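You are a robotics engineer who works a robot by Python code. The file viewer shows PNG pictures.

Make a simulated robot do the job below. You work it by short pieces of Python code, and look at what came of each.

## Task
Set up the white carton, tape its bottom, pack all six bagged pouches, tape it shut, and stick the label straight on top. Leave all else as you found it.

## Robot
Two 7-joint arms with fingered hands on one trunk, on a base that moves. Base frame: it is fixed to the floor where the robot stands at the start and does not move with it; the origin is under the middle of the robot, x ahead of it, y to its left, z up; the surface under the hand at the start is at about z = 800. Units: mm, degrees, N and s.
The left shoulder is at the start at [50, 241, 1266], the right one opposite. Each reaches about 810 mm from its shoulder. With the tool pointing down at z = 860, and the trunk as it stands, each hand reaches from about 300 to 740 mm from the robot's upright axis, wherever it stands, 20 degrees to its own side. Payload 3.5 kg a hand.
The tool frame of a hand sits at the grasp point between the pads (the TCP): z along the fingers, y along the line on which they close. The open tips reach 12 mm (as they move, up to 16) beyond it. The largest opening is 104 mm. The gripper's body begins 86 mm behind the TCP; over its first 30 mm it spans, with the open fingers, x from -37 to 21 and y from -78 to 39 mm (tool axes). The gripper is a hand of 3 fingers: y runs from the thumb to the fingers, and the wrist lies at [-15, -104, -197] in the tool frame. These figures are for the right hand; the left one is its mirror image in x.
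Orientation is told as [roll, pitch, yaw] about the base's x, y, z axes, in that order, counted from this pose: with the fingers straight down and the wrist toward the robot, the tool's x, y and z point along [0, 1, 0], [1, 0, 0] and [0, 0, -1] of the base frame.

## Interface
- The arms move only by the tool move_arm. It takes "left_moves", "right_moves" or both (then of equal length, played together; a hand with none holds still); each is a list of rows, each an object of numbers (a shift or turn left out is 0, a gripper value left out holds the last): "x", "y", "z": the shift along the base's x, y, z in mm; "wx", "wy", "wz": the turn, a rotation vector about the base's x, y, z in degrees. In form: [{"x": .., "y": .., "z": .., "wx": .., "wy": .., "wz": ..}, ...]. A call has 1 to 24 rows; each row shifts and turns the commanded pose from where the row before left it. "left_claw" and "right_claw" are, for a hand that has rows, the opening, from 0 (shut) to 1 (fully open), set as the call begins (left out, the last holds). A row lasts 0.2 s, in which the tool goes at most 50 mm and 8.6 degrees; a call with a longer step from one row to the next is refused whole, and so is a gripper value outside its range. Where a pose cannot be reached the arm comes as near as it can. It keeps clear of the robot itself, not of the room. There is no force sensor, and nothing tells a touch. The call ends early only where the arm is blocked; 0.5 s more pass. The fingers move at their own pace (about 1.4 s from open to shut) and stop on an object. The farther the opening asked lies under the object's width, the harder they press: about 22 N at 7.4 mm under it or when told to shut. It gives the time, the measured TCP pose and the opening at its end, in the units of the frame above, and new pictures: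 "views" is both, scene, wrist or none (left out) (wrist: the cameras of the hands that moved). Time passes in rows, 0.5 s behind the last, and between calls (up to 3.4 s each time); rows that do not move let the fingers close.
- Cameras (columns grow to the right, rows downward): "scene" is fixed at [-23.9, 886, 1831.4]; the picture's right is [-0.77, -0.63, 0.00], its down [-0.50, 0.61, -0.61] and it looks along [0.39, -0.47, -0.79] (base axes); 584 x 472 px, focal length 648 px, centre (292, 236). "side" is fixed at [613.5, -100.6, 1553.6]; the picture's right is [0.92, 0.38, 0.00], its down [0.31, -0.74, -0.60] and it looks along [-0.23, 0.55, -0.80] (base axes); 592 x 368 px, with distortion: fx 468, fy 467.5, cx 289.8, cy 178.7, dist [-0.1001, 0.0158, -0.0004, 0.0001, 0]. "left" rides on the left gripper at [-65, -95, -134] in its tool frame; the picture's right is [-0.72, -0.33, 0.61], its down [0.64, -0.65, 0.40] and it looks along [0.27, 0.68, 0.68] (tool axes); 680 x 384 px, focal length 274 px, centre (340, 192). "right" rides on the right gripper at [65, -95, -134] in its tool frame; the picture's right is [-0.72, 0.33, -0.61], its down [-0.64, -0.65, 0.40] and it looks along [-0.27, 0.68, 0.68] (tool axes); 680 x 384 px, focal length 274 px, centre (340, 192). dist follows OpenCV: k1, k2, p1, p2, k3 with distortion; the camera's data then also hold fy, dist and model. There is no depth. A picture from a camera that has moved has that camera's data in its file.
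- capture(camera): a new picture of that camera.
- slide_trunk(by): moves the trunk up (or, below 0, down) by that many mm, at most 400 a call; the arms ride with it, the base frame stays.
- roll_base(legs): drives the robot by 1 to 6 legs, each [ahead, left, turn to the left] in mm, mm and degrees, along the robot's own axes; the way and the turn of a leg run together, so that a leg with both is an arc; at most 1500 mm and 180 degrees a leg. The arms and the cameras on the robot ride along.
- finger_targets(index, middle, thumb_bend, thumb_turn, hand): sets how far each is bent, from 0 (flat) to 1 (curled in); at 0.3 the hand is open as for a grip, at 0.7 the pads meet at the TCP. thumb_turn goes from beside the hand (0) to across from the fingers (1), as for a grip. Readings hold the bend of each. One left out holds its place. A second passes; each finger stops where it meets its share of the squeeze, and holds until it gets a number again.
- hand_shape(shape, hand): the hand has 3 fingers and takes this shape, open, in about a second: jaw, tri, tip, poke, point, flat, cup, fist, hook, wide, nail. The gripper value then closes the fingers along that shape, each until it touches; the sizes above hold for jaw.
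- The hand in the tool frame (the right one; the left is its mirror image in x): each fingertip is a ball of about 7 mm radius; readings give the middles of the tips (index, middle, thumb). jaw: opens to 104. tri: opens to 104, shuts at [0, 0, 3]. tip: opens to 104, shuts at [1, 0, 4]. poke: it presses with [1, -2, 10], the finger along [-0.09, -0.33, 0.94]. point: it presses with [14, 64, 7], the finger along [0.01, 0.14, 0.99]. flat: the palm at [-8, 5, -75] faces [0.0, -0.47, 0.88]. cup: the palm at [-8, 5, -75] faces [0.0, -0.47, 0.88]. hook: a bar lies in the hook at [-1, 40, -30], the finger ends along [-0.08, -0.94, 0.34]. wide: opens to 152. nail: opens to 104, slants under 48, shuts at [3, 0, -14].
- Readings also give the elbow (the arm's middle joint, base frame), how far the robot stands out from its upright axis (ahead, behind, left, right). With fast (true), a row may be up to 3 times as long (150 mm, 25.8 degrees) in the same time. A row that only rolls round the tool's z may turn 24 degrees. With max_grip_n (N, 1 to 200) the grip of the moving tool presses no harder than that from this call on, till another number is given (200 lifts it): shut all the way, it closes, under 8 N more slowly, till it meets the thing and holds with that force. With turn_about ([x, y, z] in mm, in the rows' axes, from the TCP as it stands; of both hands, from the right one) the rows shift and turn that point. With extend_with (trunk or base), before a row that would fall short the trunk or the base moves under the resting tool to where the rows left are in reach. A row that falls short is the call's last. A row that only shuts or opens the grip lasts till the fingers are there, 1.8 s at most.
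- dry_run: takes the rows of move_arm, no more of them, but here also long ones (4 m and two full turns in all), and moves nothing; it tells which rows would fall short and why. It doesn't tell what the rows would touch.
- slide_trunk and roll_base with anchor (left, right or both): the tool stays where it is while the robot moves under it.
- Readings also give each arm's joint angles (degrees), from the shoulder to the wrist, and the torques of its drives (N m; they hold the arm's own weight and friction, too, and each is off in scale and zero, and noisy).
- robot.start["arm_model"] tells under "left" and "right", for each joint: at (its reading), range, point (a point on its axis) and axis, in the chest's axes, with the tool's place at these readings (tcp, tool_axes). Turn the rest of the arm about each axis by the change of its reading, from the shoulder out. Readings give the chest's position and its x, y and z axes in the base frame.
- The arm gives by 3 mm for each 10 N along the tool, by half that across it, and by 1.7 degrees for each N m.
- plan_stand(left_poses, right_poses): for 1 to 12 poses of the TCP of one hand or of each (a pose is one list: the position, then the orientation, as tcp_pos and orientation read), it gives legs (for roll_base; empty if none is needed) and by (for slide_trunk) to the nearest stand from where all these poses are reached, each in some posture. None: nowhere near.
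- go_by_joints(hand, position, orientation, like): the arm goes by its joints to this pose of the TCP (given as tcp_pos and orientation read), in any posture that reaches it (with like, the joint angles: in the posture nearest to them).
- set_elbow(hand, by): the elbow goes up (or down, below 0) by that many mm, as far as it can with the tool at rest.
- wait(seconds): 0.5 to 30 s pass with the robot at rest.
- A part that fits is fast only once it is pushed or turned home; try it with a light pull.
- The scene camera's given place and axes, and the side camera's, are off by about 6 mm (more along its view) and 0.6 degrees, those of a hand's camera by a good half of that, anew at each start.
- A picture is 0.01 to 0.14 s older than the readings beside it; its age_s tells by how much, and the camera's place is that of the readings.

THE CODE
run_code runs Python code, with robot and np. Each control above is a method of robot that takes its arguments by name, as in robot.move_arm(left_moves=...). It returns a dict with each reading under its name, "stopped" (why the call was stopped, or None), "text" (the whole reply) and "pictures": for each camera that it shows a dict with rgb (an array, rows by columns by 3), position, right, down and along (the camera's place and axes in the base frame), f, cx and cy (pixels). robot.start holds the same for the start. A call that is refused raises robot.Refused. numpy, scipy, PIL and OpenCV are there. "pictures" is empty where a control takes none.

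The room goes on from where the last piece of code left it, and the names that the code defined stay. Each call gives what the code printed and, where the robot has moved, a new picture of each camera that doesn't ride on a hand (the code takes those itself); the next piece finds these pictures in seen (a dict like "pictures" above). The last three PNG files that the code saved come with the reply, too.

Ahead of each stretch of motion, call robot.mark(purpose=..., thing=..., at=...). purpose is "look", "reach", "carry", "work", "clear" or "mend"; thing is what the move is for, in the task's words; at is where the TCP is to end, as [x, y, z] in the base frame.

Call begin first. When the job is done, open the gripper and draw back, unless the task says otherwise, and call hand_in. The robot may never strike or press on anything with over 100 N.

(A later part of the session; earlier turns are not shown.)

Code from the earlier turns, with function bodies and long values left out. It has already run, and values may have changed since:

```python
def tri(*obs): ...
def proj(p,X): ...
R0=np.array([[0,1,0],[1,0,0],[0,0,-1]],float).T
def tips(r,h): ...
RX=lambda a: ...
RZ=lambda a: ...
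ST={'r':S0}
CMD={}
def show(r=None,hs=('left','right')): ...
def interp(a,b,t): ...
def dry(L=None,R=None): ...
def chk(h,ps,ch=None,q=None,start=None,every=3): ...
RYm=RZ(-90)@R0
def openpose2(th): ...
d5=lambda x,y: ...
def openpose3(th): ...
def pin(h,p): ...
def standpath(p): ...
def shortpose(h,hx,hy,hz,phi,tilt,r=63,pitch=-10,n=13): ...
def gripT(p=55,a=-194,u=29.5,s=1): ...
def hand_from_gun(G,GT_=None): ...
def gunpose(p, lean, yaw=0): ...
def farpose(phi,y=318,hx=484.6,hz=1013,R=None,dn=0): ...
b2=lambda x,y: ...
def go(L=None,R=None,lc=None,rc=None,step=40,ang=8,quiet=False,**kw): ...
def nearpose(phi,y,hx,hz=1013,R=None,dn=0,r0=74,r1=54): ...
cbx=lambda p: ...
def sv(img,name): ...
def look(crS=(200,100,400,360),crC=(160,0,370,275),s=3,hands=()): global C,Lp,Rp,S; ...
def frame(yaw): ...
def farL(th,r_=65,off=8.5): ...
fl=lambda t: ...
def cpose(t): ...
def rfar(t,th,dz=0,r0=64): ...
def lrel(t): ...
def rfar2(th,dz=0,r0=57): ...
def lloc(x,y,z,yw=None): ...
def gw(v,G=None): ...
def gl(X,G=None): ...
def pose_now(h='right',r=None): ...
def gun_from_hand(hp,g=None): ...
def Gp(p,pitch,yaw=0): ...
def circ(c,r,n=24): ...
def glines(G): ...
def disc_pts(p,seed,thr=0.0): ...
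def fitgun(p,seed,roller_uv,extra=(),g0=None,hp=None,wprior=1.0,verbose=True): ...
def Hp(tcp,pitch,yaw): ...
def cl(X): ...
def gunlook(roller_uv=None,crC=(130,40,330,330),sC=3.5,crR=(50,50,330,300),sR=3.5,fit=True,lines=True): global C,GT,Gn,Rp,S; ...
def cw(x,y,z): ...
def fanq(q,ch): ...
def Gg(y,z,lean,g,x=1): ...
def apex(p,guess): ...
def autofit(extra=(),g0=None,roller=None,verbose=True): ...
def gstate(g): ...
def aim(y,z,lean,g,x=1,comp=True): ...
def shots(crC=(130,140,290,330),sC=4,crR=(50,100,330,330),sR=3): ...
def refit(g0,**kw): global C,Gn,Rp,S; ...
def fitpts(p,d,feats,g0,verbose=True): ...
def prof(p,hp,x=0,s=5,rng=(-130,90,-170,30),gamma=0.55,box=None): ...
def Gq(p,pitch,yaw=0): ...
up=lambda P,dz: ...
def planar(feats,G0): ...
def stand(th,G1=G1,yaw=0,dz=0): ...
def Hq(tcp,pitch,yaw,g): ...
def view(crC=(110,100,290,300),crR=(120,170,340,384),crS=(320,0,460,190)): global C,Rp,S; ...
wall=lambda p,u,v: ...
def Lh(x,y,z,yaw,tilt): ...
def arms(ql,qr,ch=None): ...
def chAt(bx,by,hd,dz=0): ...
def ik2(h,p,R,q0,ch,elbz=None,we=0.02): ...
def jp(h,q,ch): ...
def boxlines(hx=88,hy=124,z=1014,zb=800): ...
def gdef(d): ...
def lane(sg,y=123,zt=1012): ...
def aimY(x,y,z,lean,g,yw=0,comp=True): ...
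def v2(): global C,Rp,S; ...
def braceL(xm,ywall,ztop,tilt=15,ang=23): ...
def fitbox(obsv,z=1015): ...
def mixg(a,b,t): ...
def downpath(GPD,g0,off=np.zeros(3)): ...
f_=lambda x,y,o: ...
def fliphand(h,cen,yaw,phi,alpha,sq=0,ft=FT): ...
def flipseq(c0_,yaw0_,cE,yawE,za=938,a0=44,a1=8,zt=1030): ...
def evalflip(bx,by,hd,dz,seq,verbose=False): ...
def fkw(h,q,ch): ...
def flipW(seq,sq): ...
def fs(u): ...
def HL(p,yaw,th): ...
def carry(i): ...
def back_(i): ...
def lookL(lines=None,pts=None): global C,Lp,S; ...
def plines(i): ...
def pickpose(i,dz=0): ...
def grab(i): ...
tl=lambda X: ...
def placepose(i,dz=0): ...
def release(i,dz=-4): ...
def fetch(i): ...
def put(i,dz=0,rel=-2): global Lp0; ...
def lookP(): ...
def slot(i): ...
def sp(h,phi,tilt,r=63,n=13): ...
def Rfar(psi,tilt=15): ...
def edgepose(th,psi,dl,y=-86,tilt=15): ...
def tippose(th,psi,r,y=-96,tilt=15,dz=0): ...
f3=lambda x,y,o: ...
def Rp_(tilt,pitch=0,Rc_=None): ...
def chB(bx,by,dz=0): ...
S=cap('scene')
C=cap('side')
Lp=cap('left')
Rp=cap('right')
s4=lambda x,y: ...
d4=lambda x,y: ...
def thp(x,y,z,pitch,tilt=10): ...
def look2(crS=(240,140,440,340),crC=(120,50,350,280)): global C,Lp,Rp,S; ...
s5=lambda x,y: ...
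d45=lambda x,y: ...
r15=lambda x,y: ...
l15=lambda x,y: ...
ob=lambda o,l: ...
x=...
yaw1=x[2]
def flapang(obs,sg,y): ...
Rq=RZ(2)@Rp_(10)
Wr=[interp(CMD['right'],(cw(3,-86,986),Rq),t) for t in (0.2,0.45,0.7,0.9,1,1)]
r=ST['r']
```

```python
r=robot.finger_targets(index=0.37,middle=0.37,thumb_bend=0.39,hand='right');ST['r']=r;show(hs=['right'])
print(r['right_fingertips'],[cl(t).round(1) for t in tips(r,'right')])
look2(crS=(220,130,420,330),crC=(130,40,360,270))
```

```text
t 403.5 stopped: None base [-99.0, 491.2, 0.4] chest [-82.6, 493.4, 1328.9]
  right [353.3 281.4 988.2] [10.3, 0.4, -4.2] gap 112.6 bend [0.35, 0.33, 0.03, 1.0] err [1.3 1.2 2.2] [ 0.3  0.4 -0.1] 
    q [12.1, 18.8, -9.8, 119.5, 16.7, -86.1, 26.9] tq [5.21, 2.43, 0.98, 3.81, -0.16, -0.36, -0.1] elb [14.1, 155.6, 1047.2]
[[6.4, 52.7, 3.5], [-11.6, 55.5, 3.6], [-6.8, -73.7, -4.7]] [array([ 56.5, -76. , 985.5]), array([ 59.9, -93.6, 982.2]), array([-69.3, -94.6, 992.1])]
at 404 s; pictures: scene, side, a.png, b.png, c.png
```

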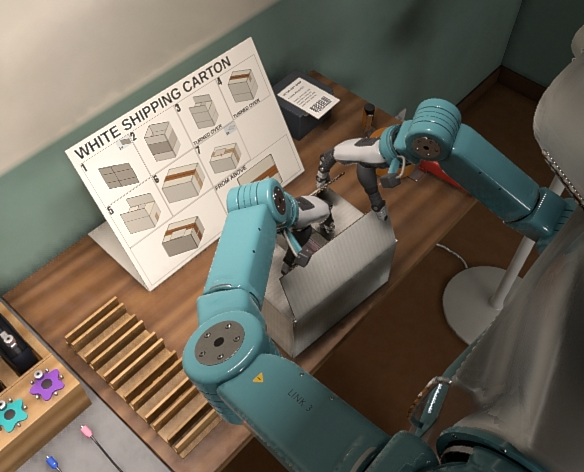

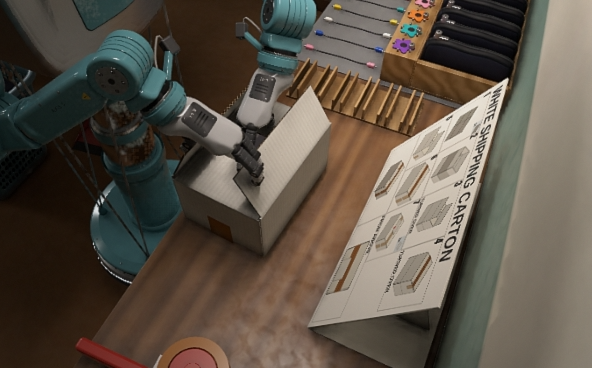

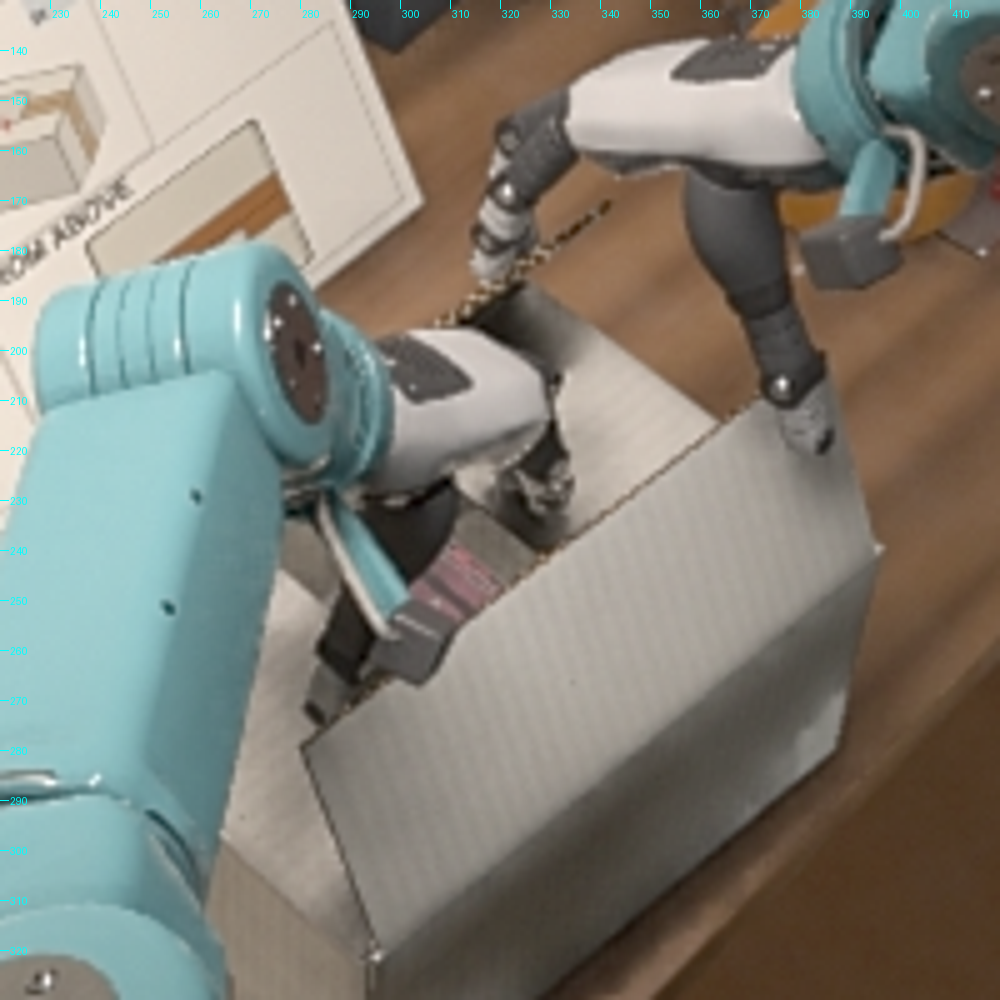

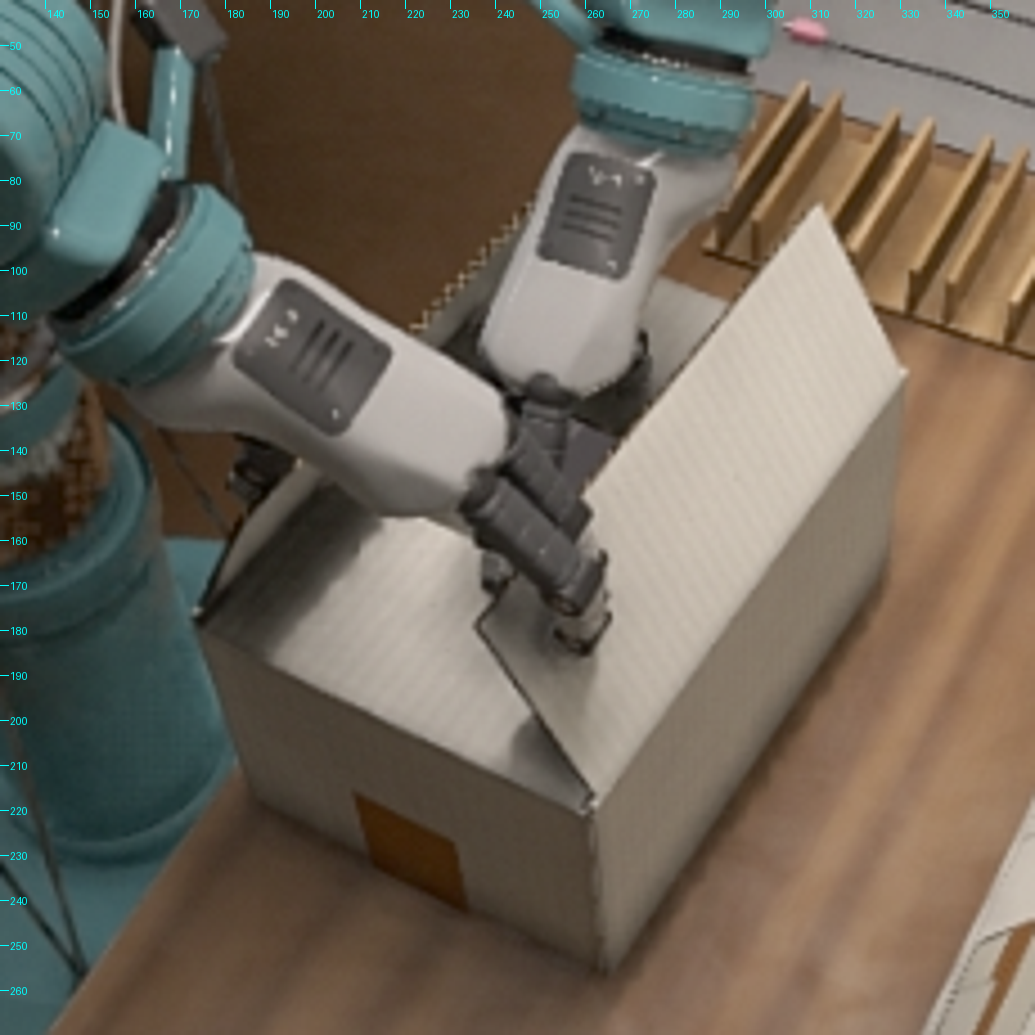

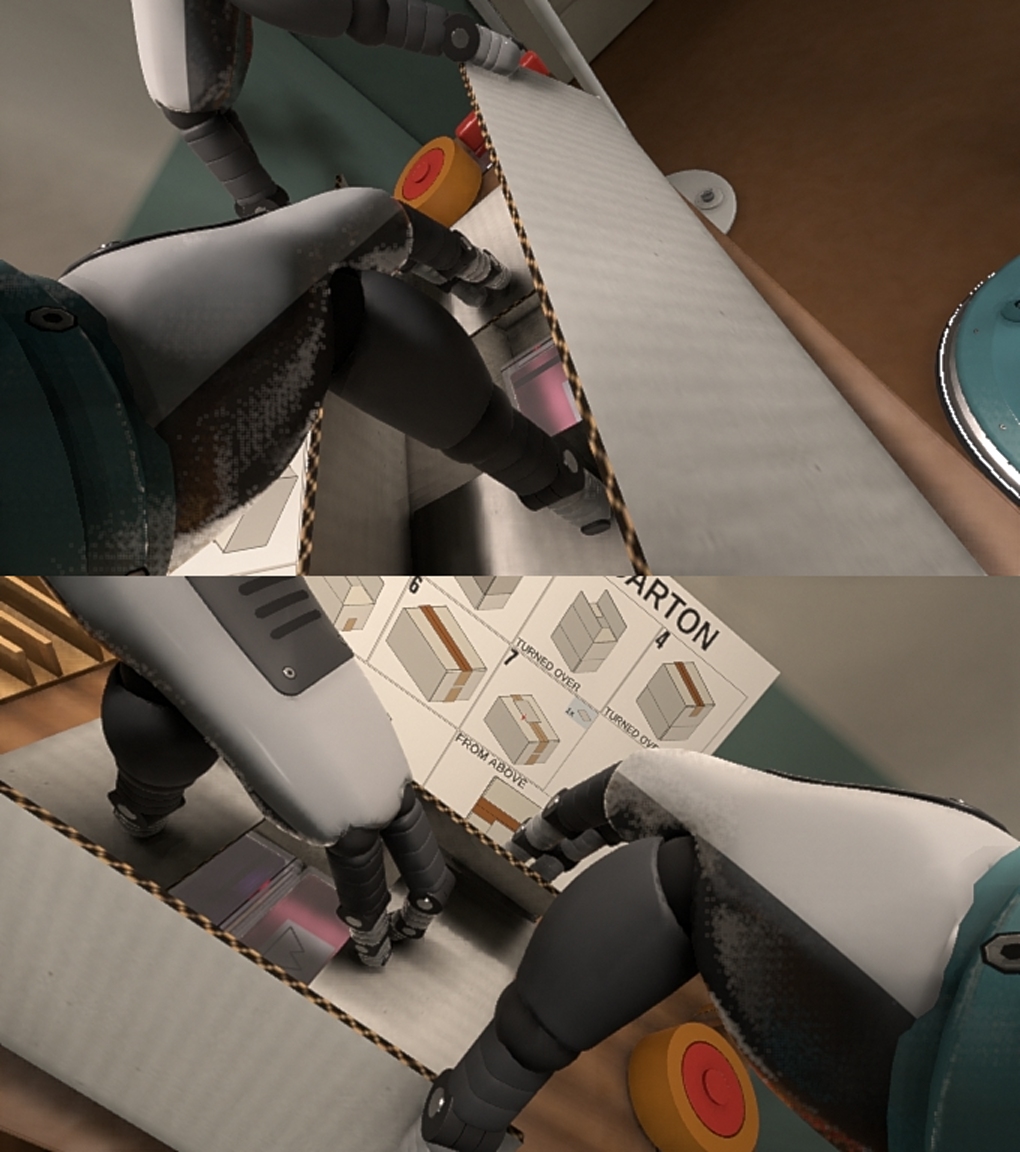

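```python
x=fitbox([ob(s5(877,548),(-86,-120)),ob(s5(375,957),(-86,120)),ob(d45(198,612),(-86,-120)),ob(d45(592,804),(86,-120)),ob(d45(903,372),(86,120))],z=929)
c1=np.array([x[0],x[1],0]);yaw1=x[2];Rc=RZ(yaw1)
print('near',flapang(s5(300,745),-1,116),'far',flapang(d45(820,205),1,116),flapang(d45(476,627),1,-116))
r=ST['r'];print([cl(t).round(1) for t in tips(r,'right')],[cl(t).round(1) for t in tips(r,'left')],cl(CMD['right'][0]),cl(CMD['left'][0]))
robot.mark(purpose='work',thing='long top flaps',at=CMD['right'][0].round().tolist())
go(L=[(cw(-16,4,935),Rc@RYm)],step=8,ang=4,quiet=True)
r=robot.finger_targets(index=0.52,middle=0.53,hand='right');ST['r']=r;show()
print(r['right_fingertips'],[cl(t).round(1) for t in tips(r,'right')])
look2(crS=(220,130,420,330),crC=(130,40,360,270))
```

```text
[355.2 366.4  -7.4] [[-0.1, -0.3], [-0.3, 3.2], [0.9, -0.5], [0.5, -2.2], [-1.1, -0.2]]
near (np.float64(26.0), np.float64(1.7)) far (np.float64(26.5), np.float64(0.5)) (np.float64(29.5), np.float64(0.3))
[array([ 61.3, -74.6, 985.5]), array([ 65. , -92.2, 982.2]), array([-64.1, -96.1, 992.1])] [array([  3.8, -49.9, 931.2]), array([ 20.5, -49.4, 931.1]), array([ -7.3,  63.7, 932.8])] [  8.  -85.9 986. ] [  3.6   6.2 935. ]
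t 405.9 stopped: None base [-99.0, 491.2, 0.4] chest [-82.6, 493.3, 1328.9]
  left [337.7 371.3 936. ] [0.2, 0.1, -97.7] gap 101.0 bend [0.31, 0.3, 0.32, 0.97] err [-2.2 -1.1  1. ] [ 0.1 -0.2 -0.3] 
    q [65.6, -2.3, -84.4, 56.2, 91.2, -53.2, -49.8] tq [12.53, -1.45, 4.41, 1.87, 0.18, 0.18, -0.07] elb [203.4, 694.1, 1195.0]
  right [352.6 281.  988.3] [10.2, 0.0, -4.3] gap 101.8 bend [0.41, 0.41, 0.15, 1.0] err [0.6 0.8 2.3] [ 0.2 -0.  -0.2] 
    q [11.8, 18.7, -9.8, 119.6, 16.4, -85.7, 27.0] tq [6.62, 2.71, 1.46, 3.35, 0.06, -0.16, -0.21] elb [10.2, 159.2, 1049.8]
[[7.0, 43.7, 4.4], [-10.4, 43.9, 3.9], [-13.3, -71.8, -5.2]] [array([ 51.6, -75. , 985.2]), array([ 52.8, -92.1, 982.6]), array([ -62.5, -102.8,  991.1])]
at 406 s; pictures: scene, side, a.png, b.png, c.png
```

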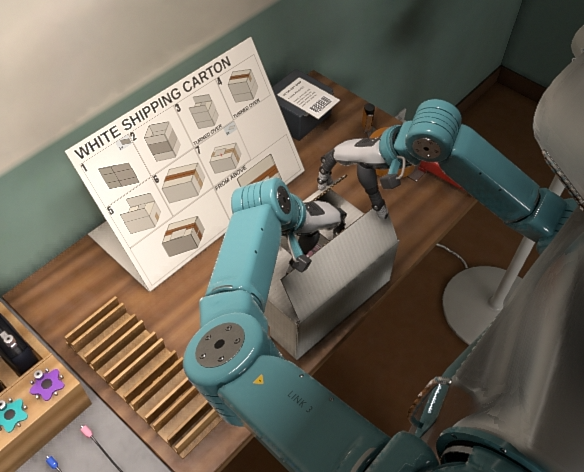

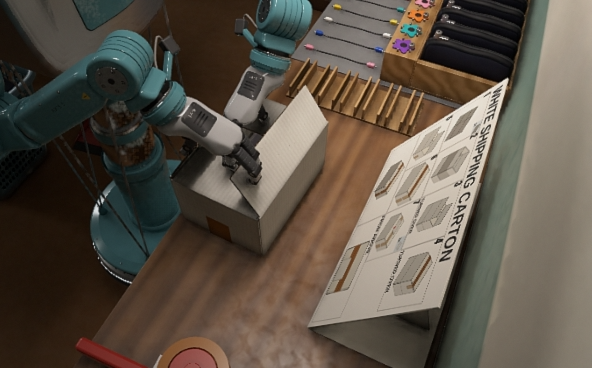

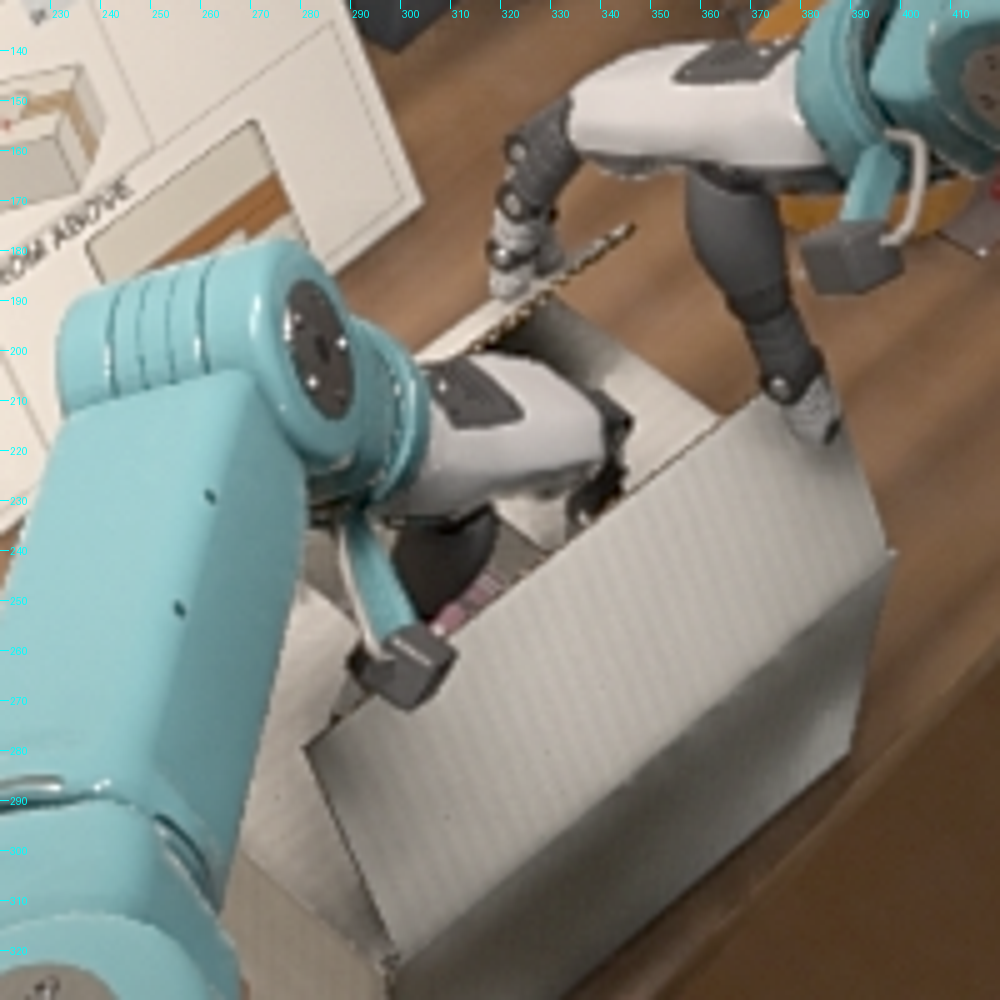

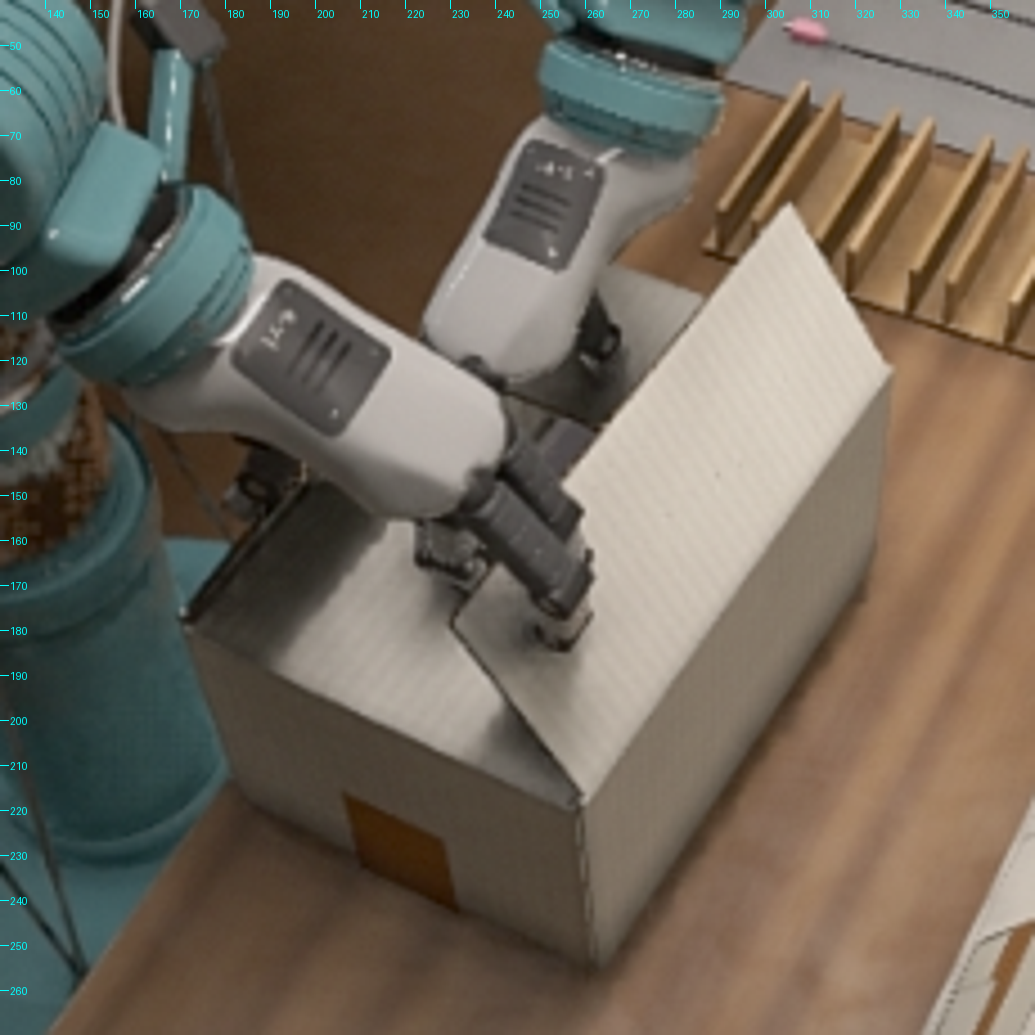

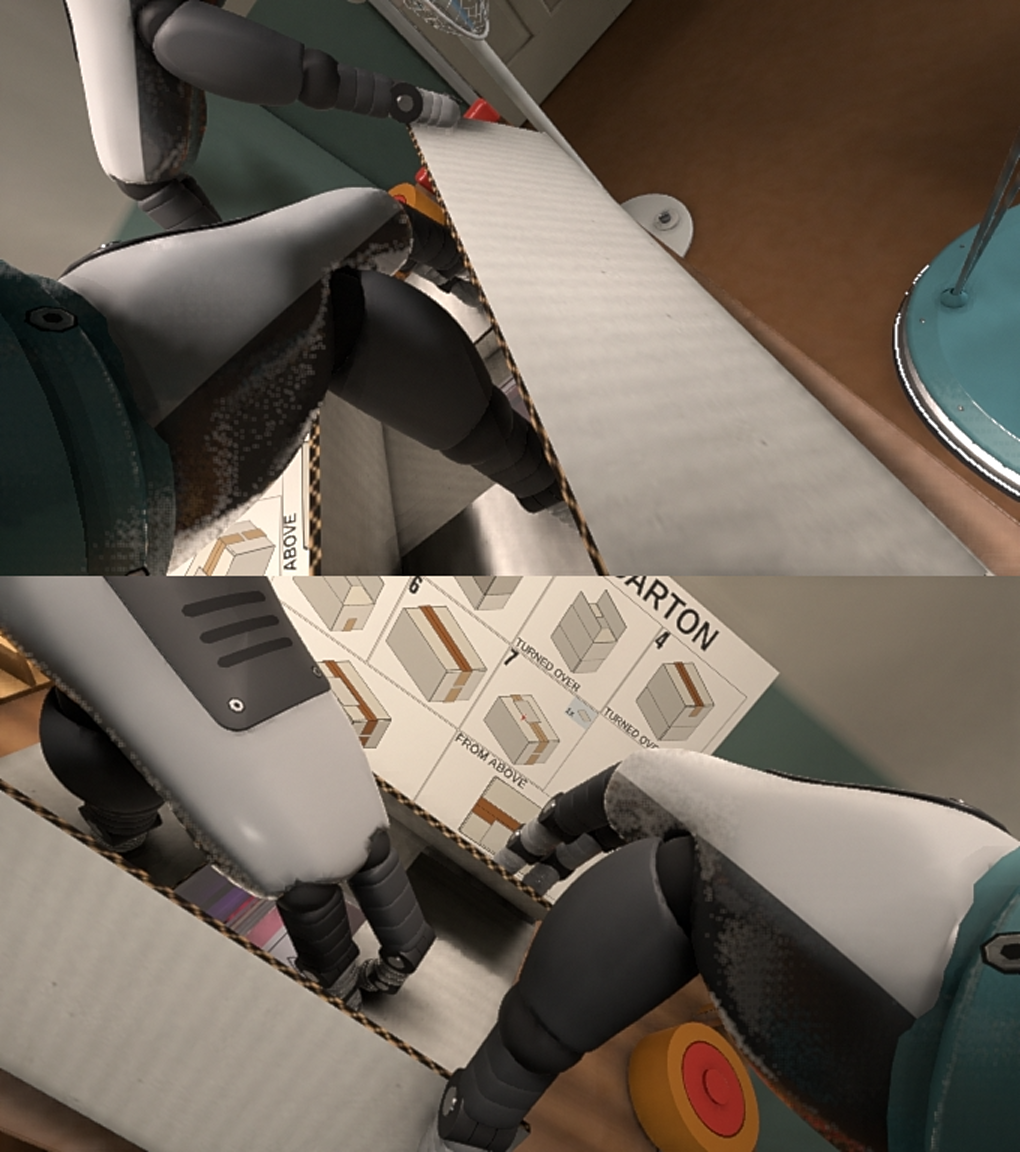

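```python
x=fitbox([ob(s5(891,552),(-86,-120)),ob(s5(393,962),(-86,120)),ob(d45(186,618),(-86,-120)),ob(d45(580,798),(86,-120)),ob(d45(889,370),(86,120))],z=929)
c1=np.array([x[0],x[1],0]);yaw1=x[2];Rc=RZ(yaw1)
print('near',flapang(s5(303,747),-1,116),'far',flapang(d45(790,203),1,116),flapang(d45(453,623),1,-116))
r=ST['r'];print([cl(t).round(1) for t in tips(r,'right')],[cl(t).round(1) for t in tips(r,'left')],cl(CMD['right'][0]),cl(CMD['left'][0]))
pR,RR=CMD['right']
robot.mark(purpose='work',thing='long top flaps',at=(pR+[0,7,-12]).round().tolist())
go(L=[(cw(-3,6,935),Rc@RYm)],R=[(pR+Rc@np.array([-1,7,-12]),RR)],step=5)
r=ST['r'];print(r['right_fingertips'],[cl(t).round(1) for t in tips(r,'right')])
look2(crS=(220,130,420,330),crC=(130,40,360,270))
```

```text
[350.3 364.8  -6.9] [[0.7, -1.0], [-0.8, 3.3], [-0.2, 1.2], [1.6, -3.8], [-1.2, 0.2]]
near (np.float64(31.0), np.float64(1.2)) far (np.float64(31.0), np.float64(0.7)) (np.float64(33.0), np.float64(1.0))
[array([ 55.6, -73.3, 985.2]), array([ 56.6, -90.5, 982.6]), array([ -58.8, -100.2,  991.1])] [array([-20. , -51.6, 932.5]), array([ -3.3, -53.6, 932.4]), array([-12.3,  64.2, 933.8])] [ 11.9 -83.8 986. ] [-11.3   6.3 935. ]
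t 407.0 stopped: None base [-99.0, 491.2, 0.4] chest [-83.8, 491.2, 1329.9]
  left [345.2 371.3 935.9] [0.1, 0.1, -97.1] gap 101.0 bend [0.31, 0.3, 0.32, 0.97] err [-2.9  0.2  0.9] [ 0.1 -0.1 -0.2] 
    q [65.7, -3.5, -83.6, 53.0, 91.9, -53.7, -51.7] tq [12.78, -1.85, 4.78, 1.54, 0.16, 0.45, -0.14] elb [204.2, 687.2, 1195.8]
  right [353.8 286.2 981.8] [9.7, -0.4, -4.4] gap 97.3 bend [0.43, 0.44, 0.11, 1.0] err [ 1.9 -1.   7.8] [-0.3 -0.4 -0.3] 
    q [11.3, 18.1, -10.9, 119.0, 14.5, -84.4, 27.3] tq [2.95, -0.41, -2.43, 0.67, 0.9, -0.38, -0.02] elb [8.4, 161.9, 1048.8]
[[6.0, 41.1, 4.6], [-10.5, 41.3, 2.7], [-16.7, -69.4, -5.3]] [array([ 53.7, -69.2, 978.6]), array([ 54.6, -85.7, 977.7]), array([-55.7, -98. , 983.7])]
at 407 s; pictures: scene, side, a.png, b.png, c.png
```

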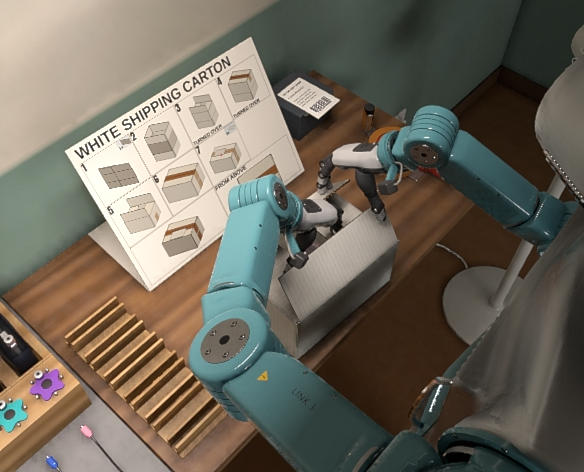

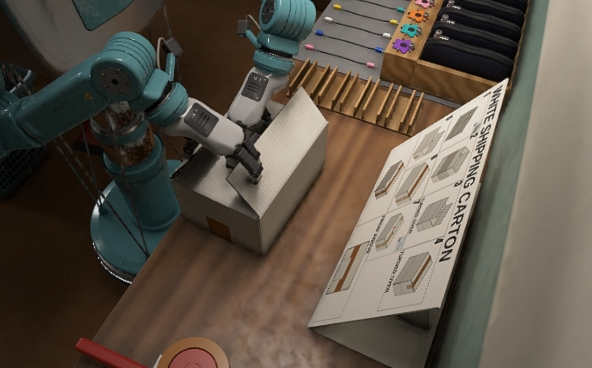

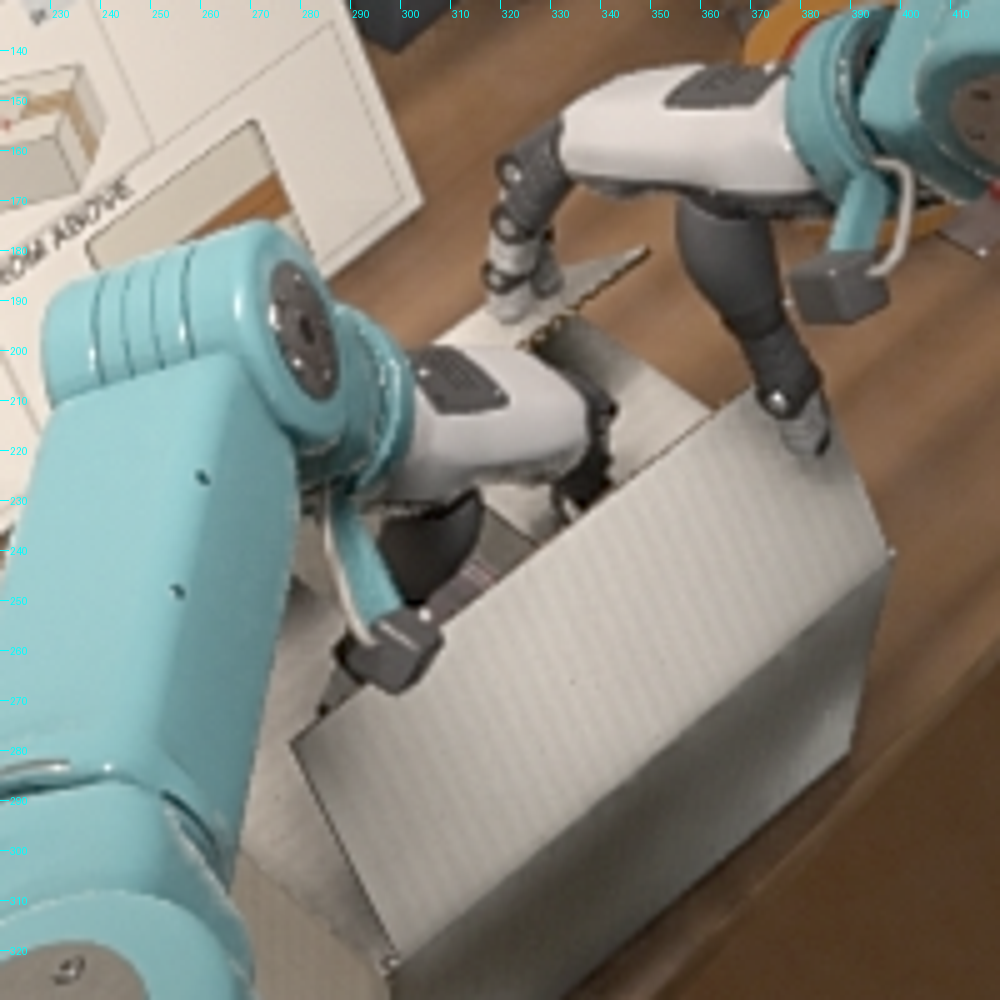

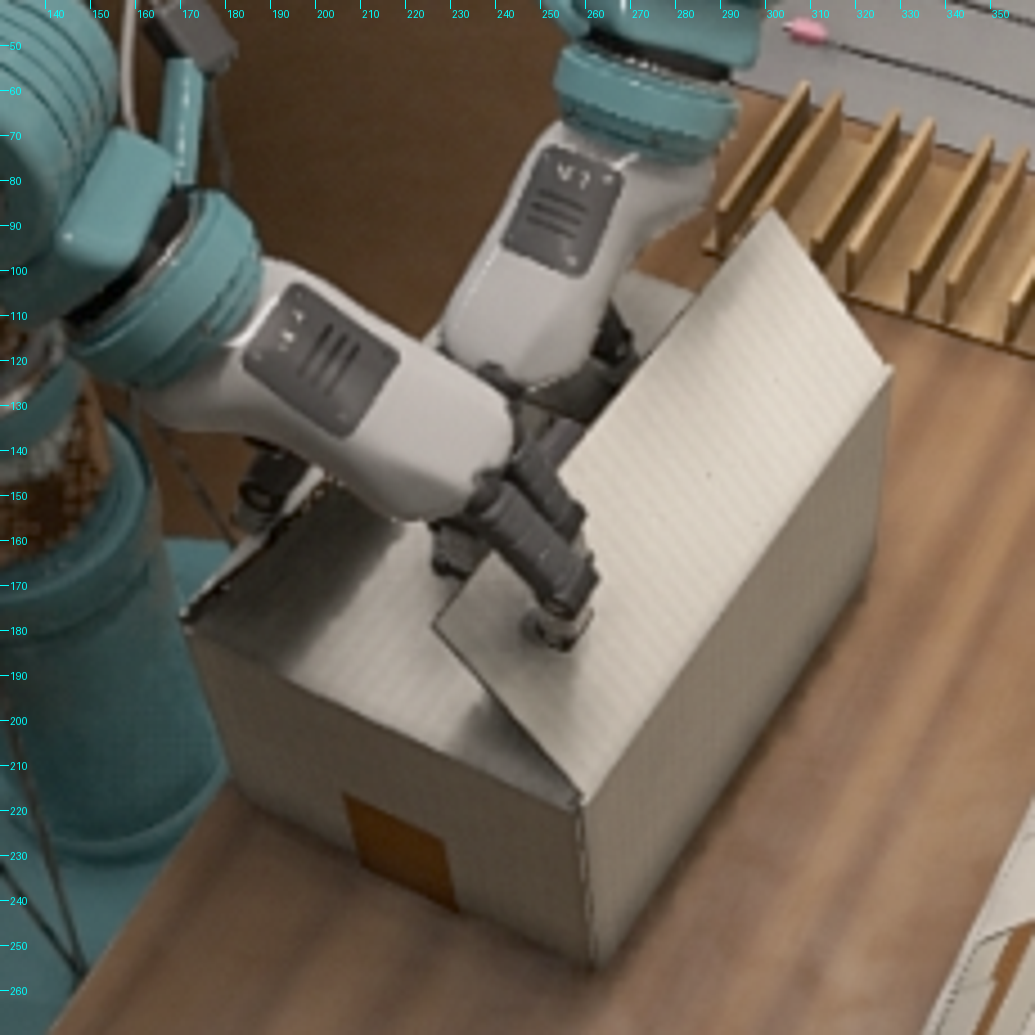

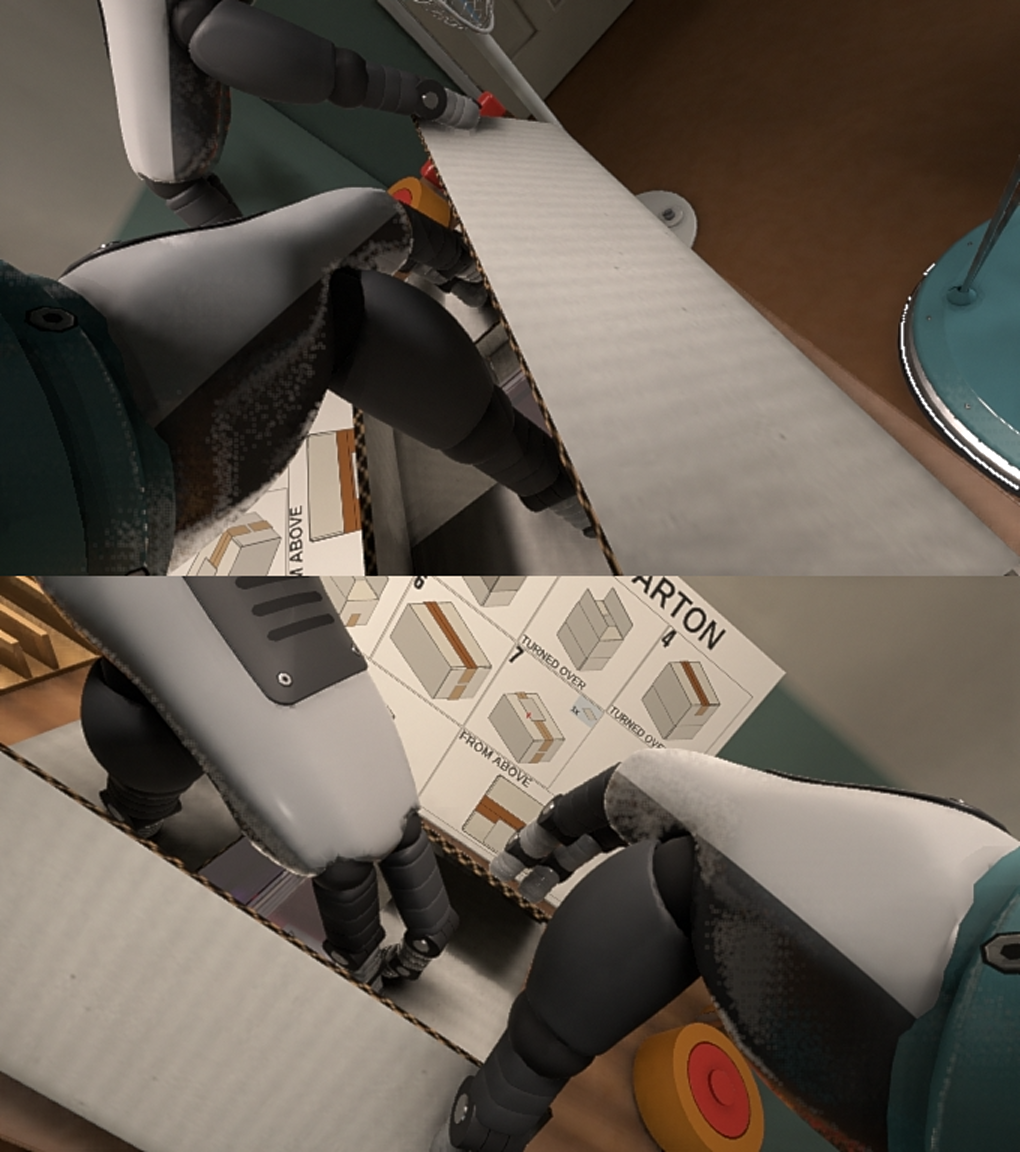

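```python
pR,RR=CMD['right']
RLs=Rc@RX(-10)@R0
Wl=[(cw(-2,8,975),Rc@RYm),(cw(-2,22,1014),Rc@RYm),(cw(0,60,1026),Rc@RX(-5)@RZ(-60)@R0),(cw(0,92,1026),Rc@RX(-10)@RZ(-25)@R0),(cw(0,92,1012),RLs)]
Wr=[(pR,RR),(pR,RR),(pR+Rc@np.array([0,2,-7]),RR),(pR+Rc@np.array([0,4,-15]),RR),(pR+Rc@np.array([0,5,-22]),RR)]
chk('left',Wl,every=2); dry(L=Wl)
robot.mark(purpose='work',thing='long top flaps',at=Wr[-1][0].round().tolist())
go(Wl[:2],Wr[:2],step=[25,42],quiet=True)
go(Wl[2:],Wr[2:],lc=0.25,step=25,ang=8.3)
r=ST['r'];print(r['right_fingertips'],[cl(t).round(1) for t in tips(r,'right')],[cl(t).round(1) for t in tips(r,'left')])
look2(crS=(220,130,420,330),crC=(130,40,360,270))
```

```text
l 0 [349. 373. 975.] [ 69.  -1. -83.  58.  92. -56. -47.] e0.0 elb [ 213.  698. 1212.]
l 2 [ 353.  399. 1018.] [ 72.   8. -82.  74.  87. -54. -28.] e0.0 elb [ 220.  749. 1226.]
l 4 [ 358.  424. 1026.] [ 69.  17. -80.  89.  68. -51.   3.] e0.0 elb [ 209.  794. 1216.]
l 6 [ 360.  446. 1026.] [ 63.  21. -76.  99.  46. -58.  35.] e0.0 elb [ 192.  814. 1191.]
l 8 [ 361.  456. 1019.] [ 59.  18. -73. 103.  30. -72.  62.] e0.0 elb [ 184.  802. 1170.]
l 9 [ 361.  456. 1012.] [ 58.  15. -74. 102.  25. -81.  75.] e0.0 elb [ 185.  783. 1165.]
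every row is in reach
left fingertips at the last pose, as now bent (base frame): [[416.0, 442.0, 1011.0], [420.0, 459.0, 1007.0], [301.0, 461.0, 1011.0]]
t 411.9 stopped: None base [-99.0, 491.2, 0.4] chest [-84.2, 492.8, 1328.0]
  left [ 357.9  456.5 1013. ] [-9.8, 0.1, -6.8] gap 37.1 bend [0.55, 0.55, 0.56, 1.0] err [-3.5  0.4  1. ] [0.2 0.1 0.1] 
    q [62.3, 15.4, -78.7, 102.0, 28.1, -79.7, 78.6] tq [12.76, -1.18, 5.97, 2.48, -0.42, 0.25, -0.08] elb [195.5, 788.2, 1180.0]
  right [354.4 290.6 960.4] [9.7, -0.3, -4.2] gap 89.9 bend [0.5, 0.48, 0.15, 1.0] err [ 1.9 -1.6  8.4] [-0.3 -0.3 -0.1] 
    q [9.9, 17.5, -12.0, 116.7, 13.2, -81.0, 27.0] tq [0.26, 0.93, -1.34, -1.02, 0.68, -0.53, 0.07] elb [1.2, 165.4, 1043.1]
[[6.8, 31.6, 5.1], [-11.0, 35.8, 3.4], [-18.8, -68.8, -4.6]] [array([ 44.2, -64.1, 956.7]), array([ 49.2, -81.8, 955.4]), array([-54.9, -95.7, 961.4])] [array([  22.8,   85.5, 1009.7]), array([  22.4,  101.7, 1006.6]), array([ -30.1,   91.2, 1010.5])]
at 412 s; pictures: scene, side, a.png, b.png, c.png
```

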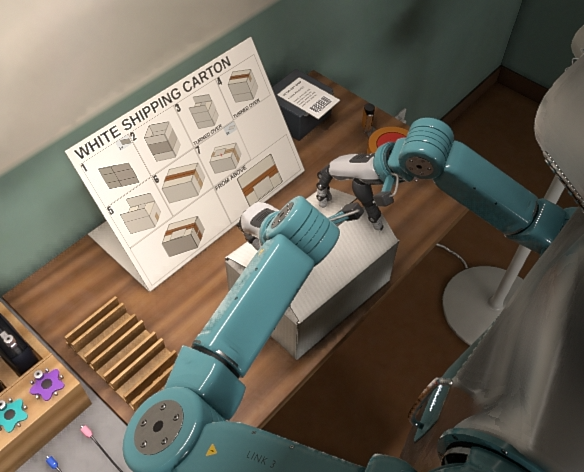

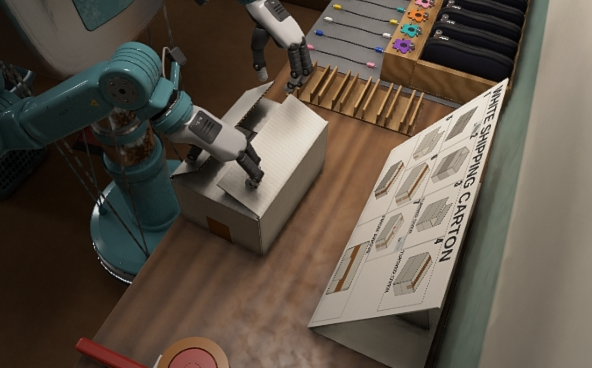

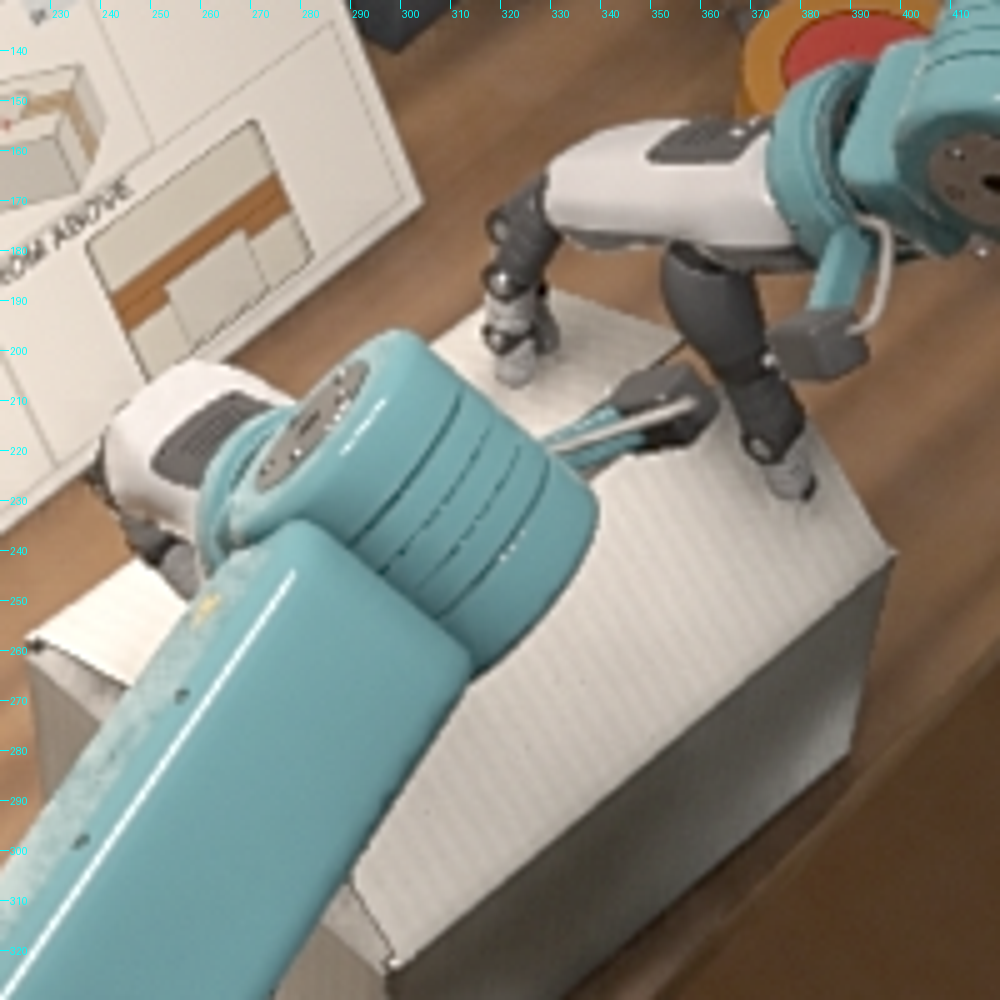

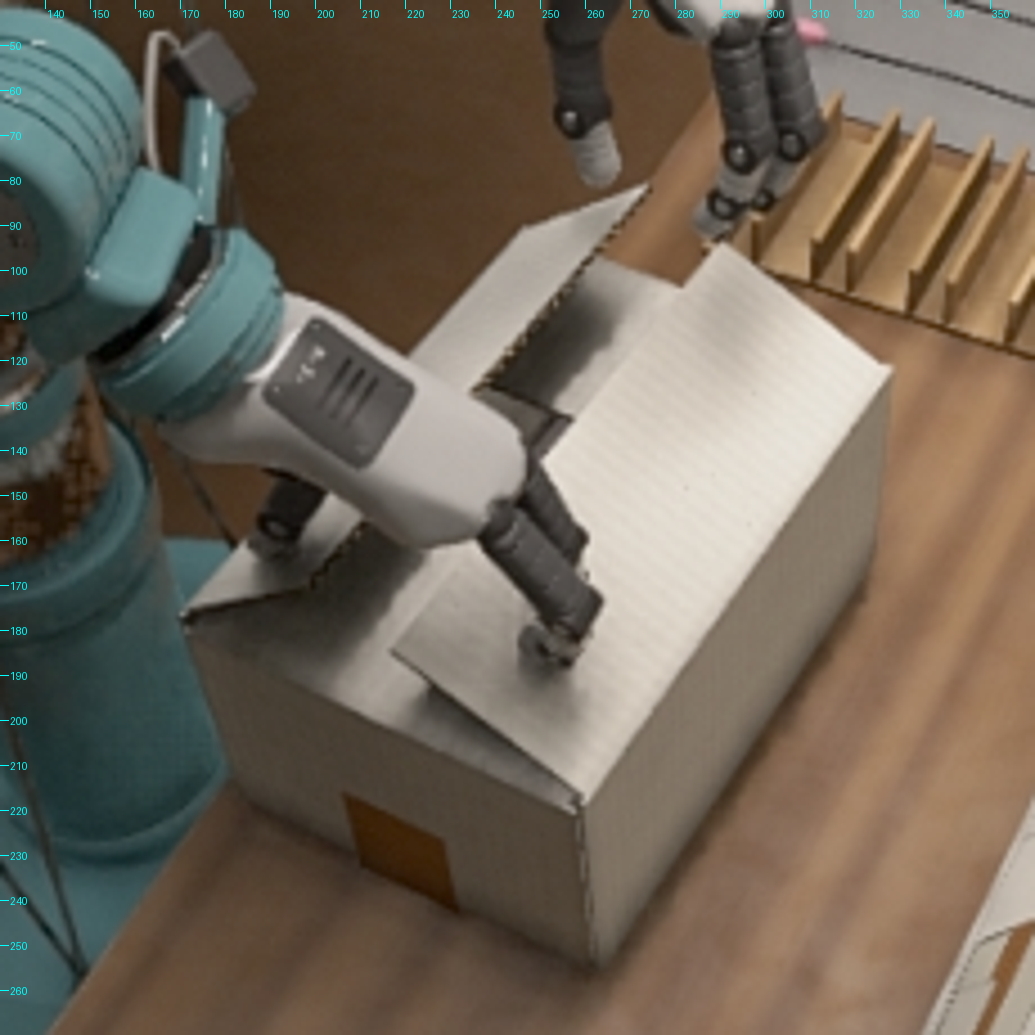

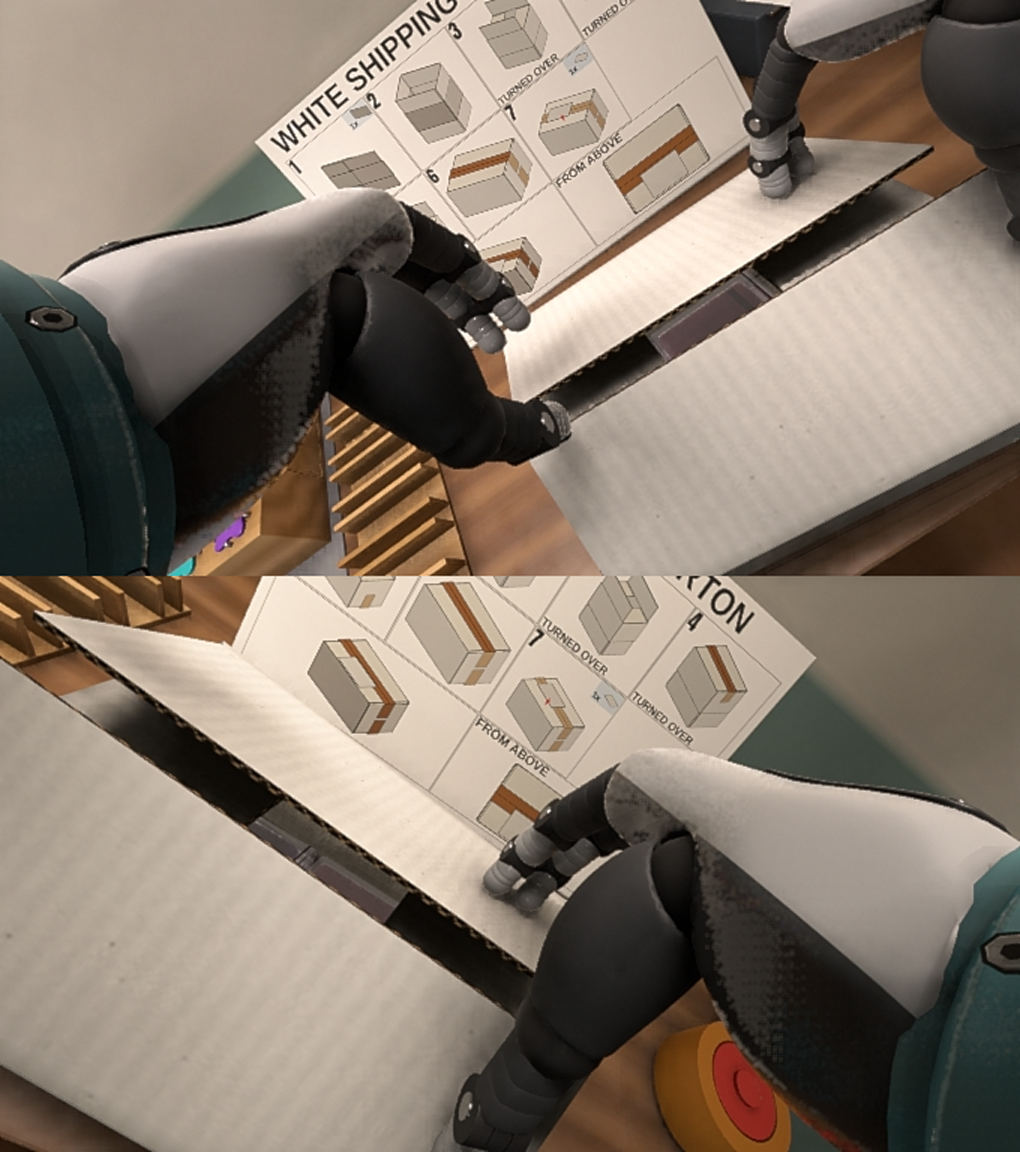

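```python
pR,RR=CMD['right']
Wl=[(cw(2,90,z),RLs) for z in (990,975,963,952,944,939)]
Wr=[(pR+[0,0,d],RR) for d in (0,0,0,3,12,30)]
robot.mark(purpose='work',thing='long top flaps',at=Wl[-1][0].round().tolist())
go(Wl,Wr,step=25)
r=ST['r'];print([cl(t).round(1) for t in tips(r,'left')])
look2(crS=(220,130,420,330),crC=(130,40,360,270))
```

```text
t 414.4 stopped: None base [-99.0, 491.2, 0.4] chest [-83.5, 492.7, 1329.3]
  left [363.3 450.7 945.9] [-10.1, -0.3, -6.9] gap 38.7 bend [0.55, 0.55, 0.55, 1.0] err [ 0.2 -3.2  6.9] [-0.1 -0.3 -0. ] 
    q [56.5, 14.0, -82.4, 93.4, 21.3, -70.1, 79.3] tq [8.08, 0.86, 2.63, 0.99, 0.32, -0.17, -0.14] elb [178.9, 776.4, 1151.6]
  right [352.3 291.2 981.5] [10.1, -0.1, -3.9] gap 83.8 bend [0.5, 0.51, 0.2, 1.0] err [-0.2 -1.  -0.5] [ 0.1 -0.1  0.2] 
    q [11.4, 17.6, -11.5, 119.0, 14.5, -84.7, 27.3] tq [7.95, 1.59, 1.81, 4.04, -0.16, 0.62, 0.07] elb [6.4, 167.3, 1048.6]
[array([ 28.9,  80.4, 942.8]), array([ 29.4,  97.5, 939.6]), array([-25.4,  86.2, 942.9])]
at 414 s; pictures: scene, side, a.png, b.png, c.png
```

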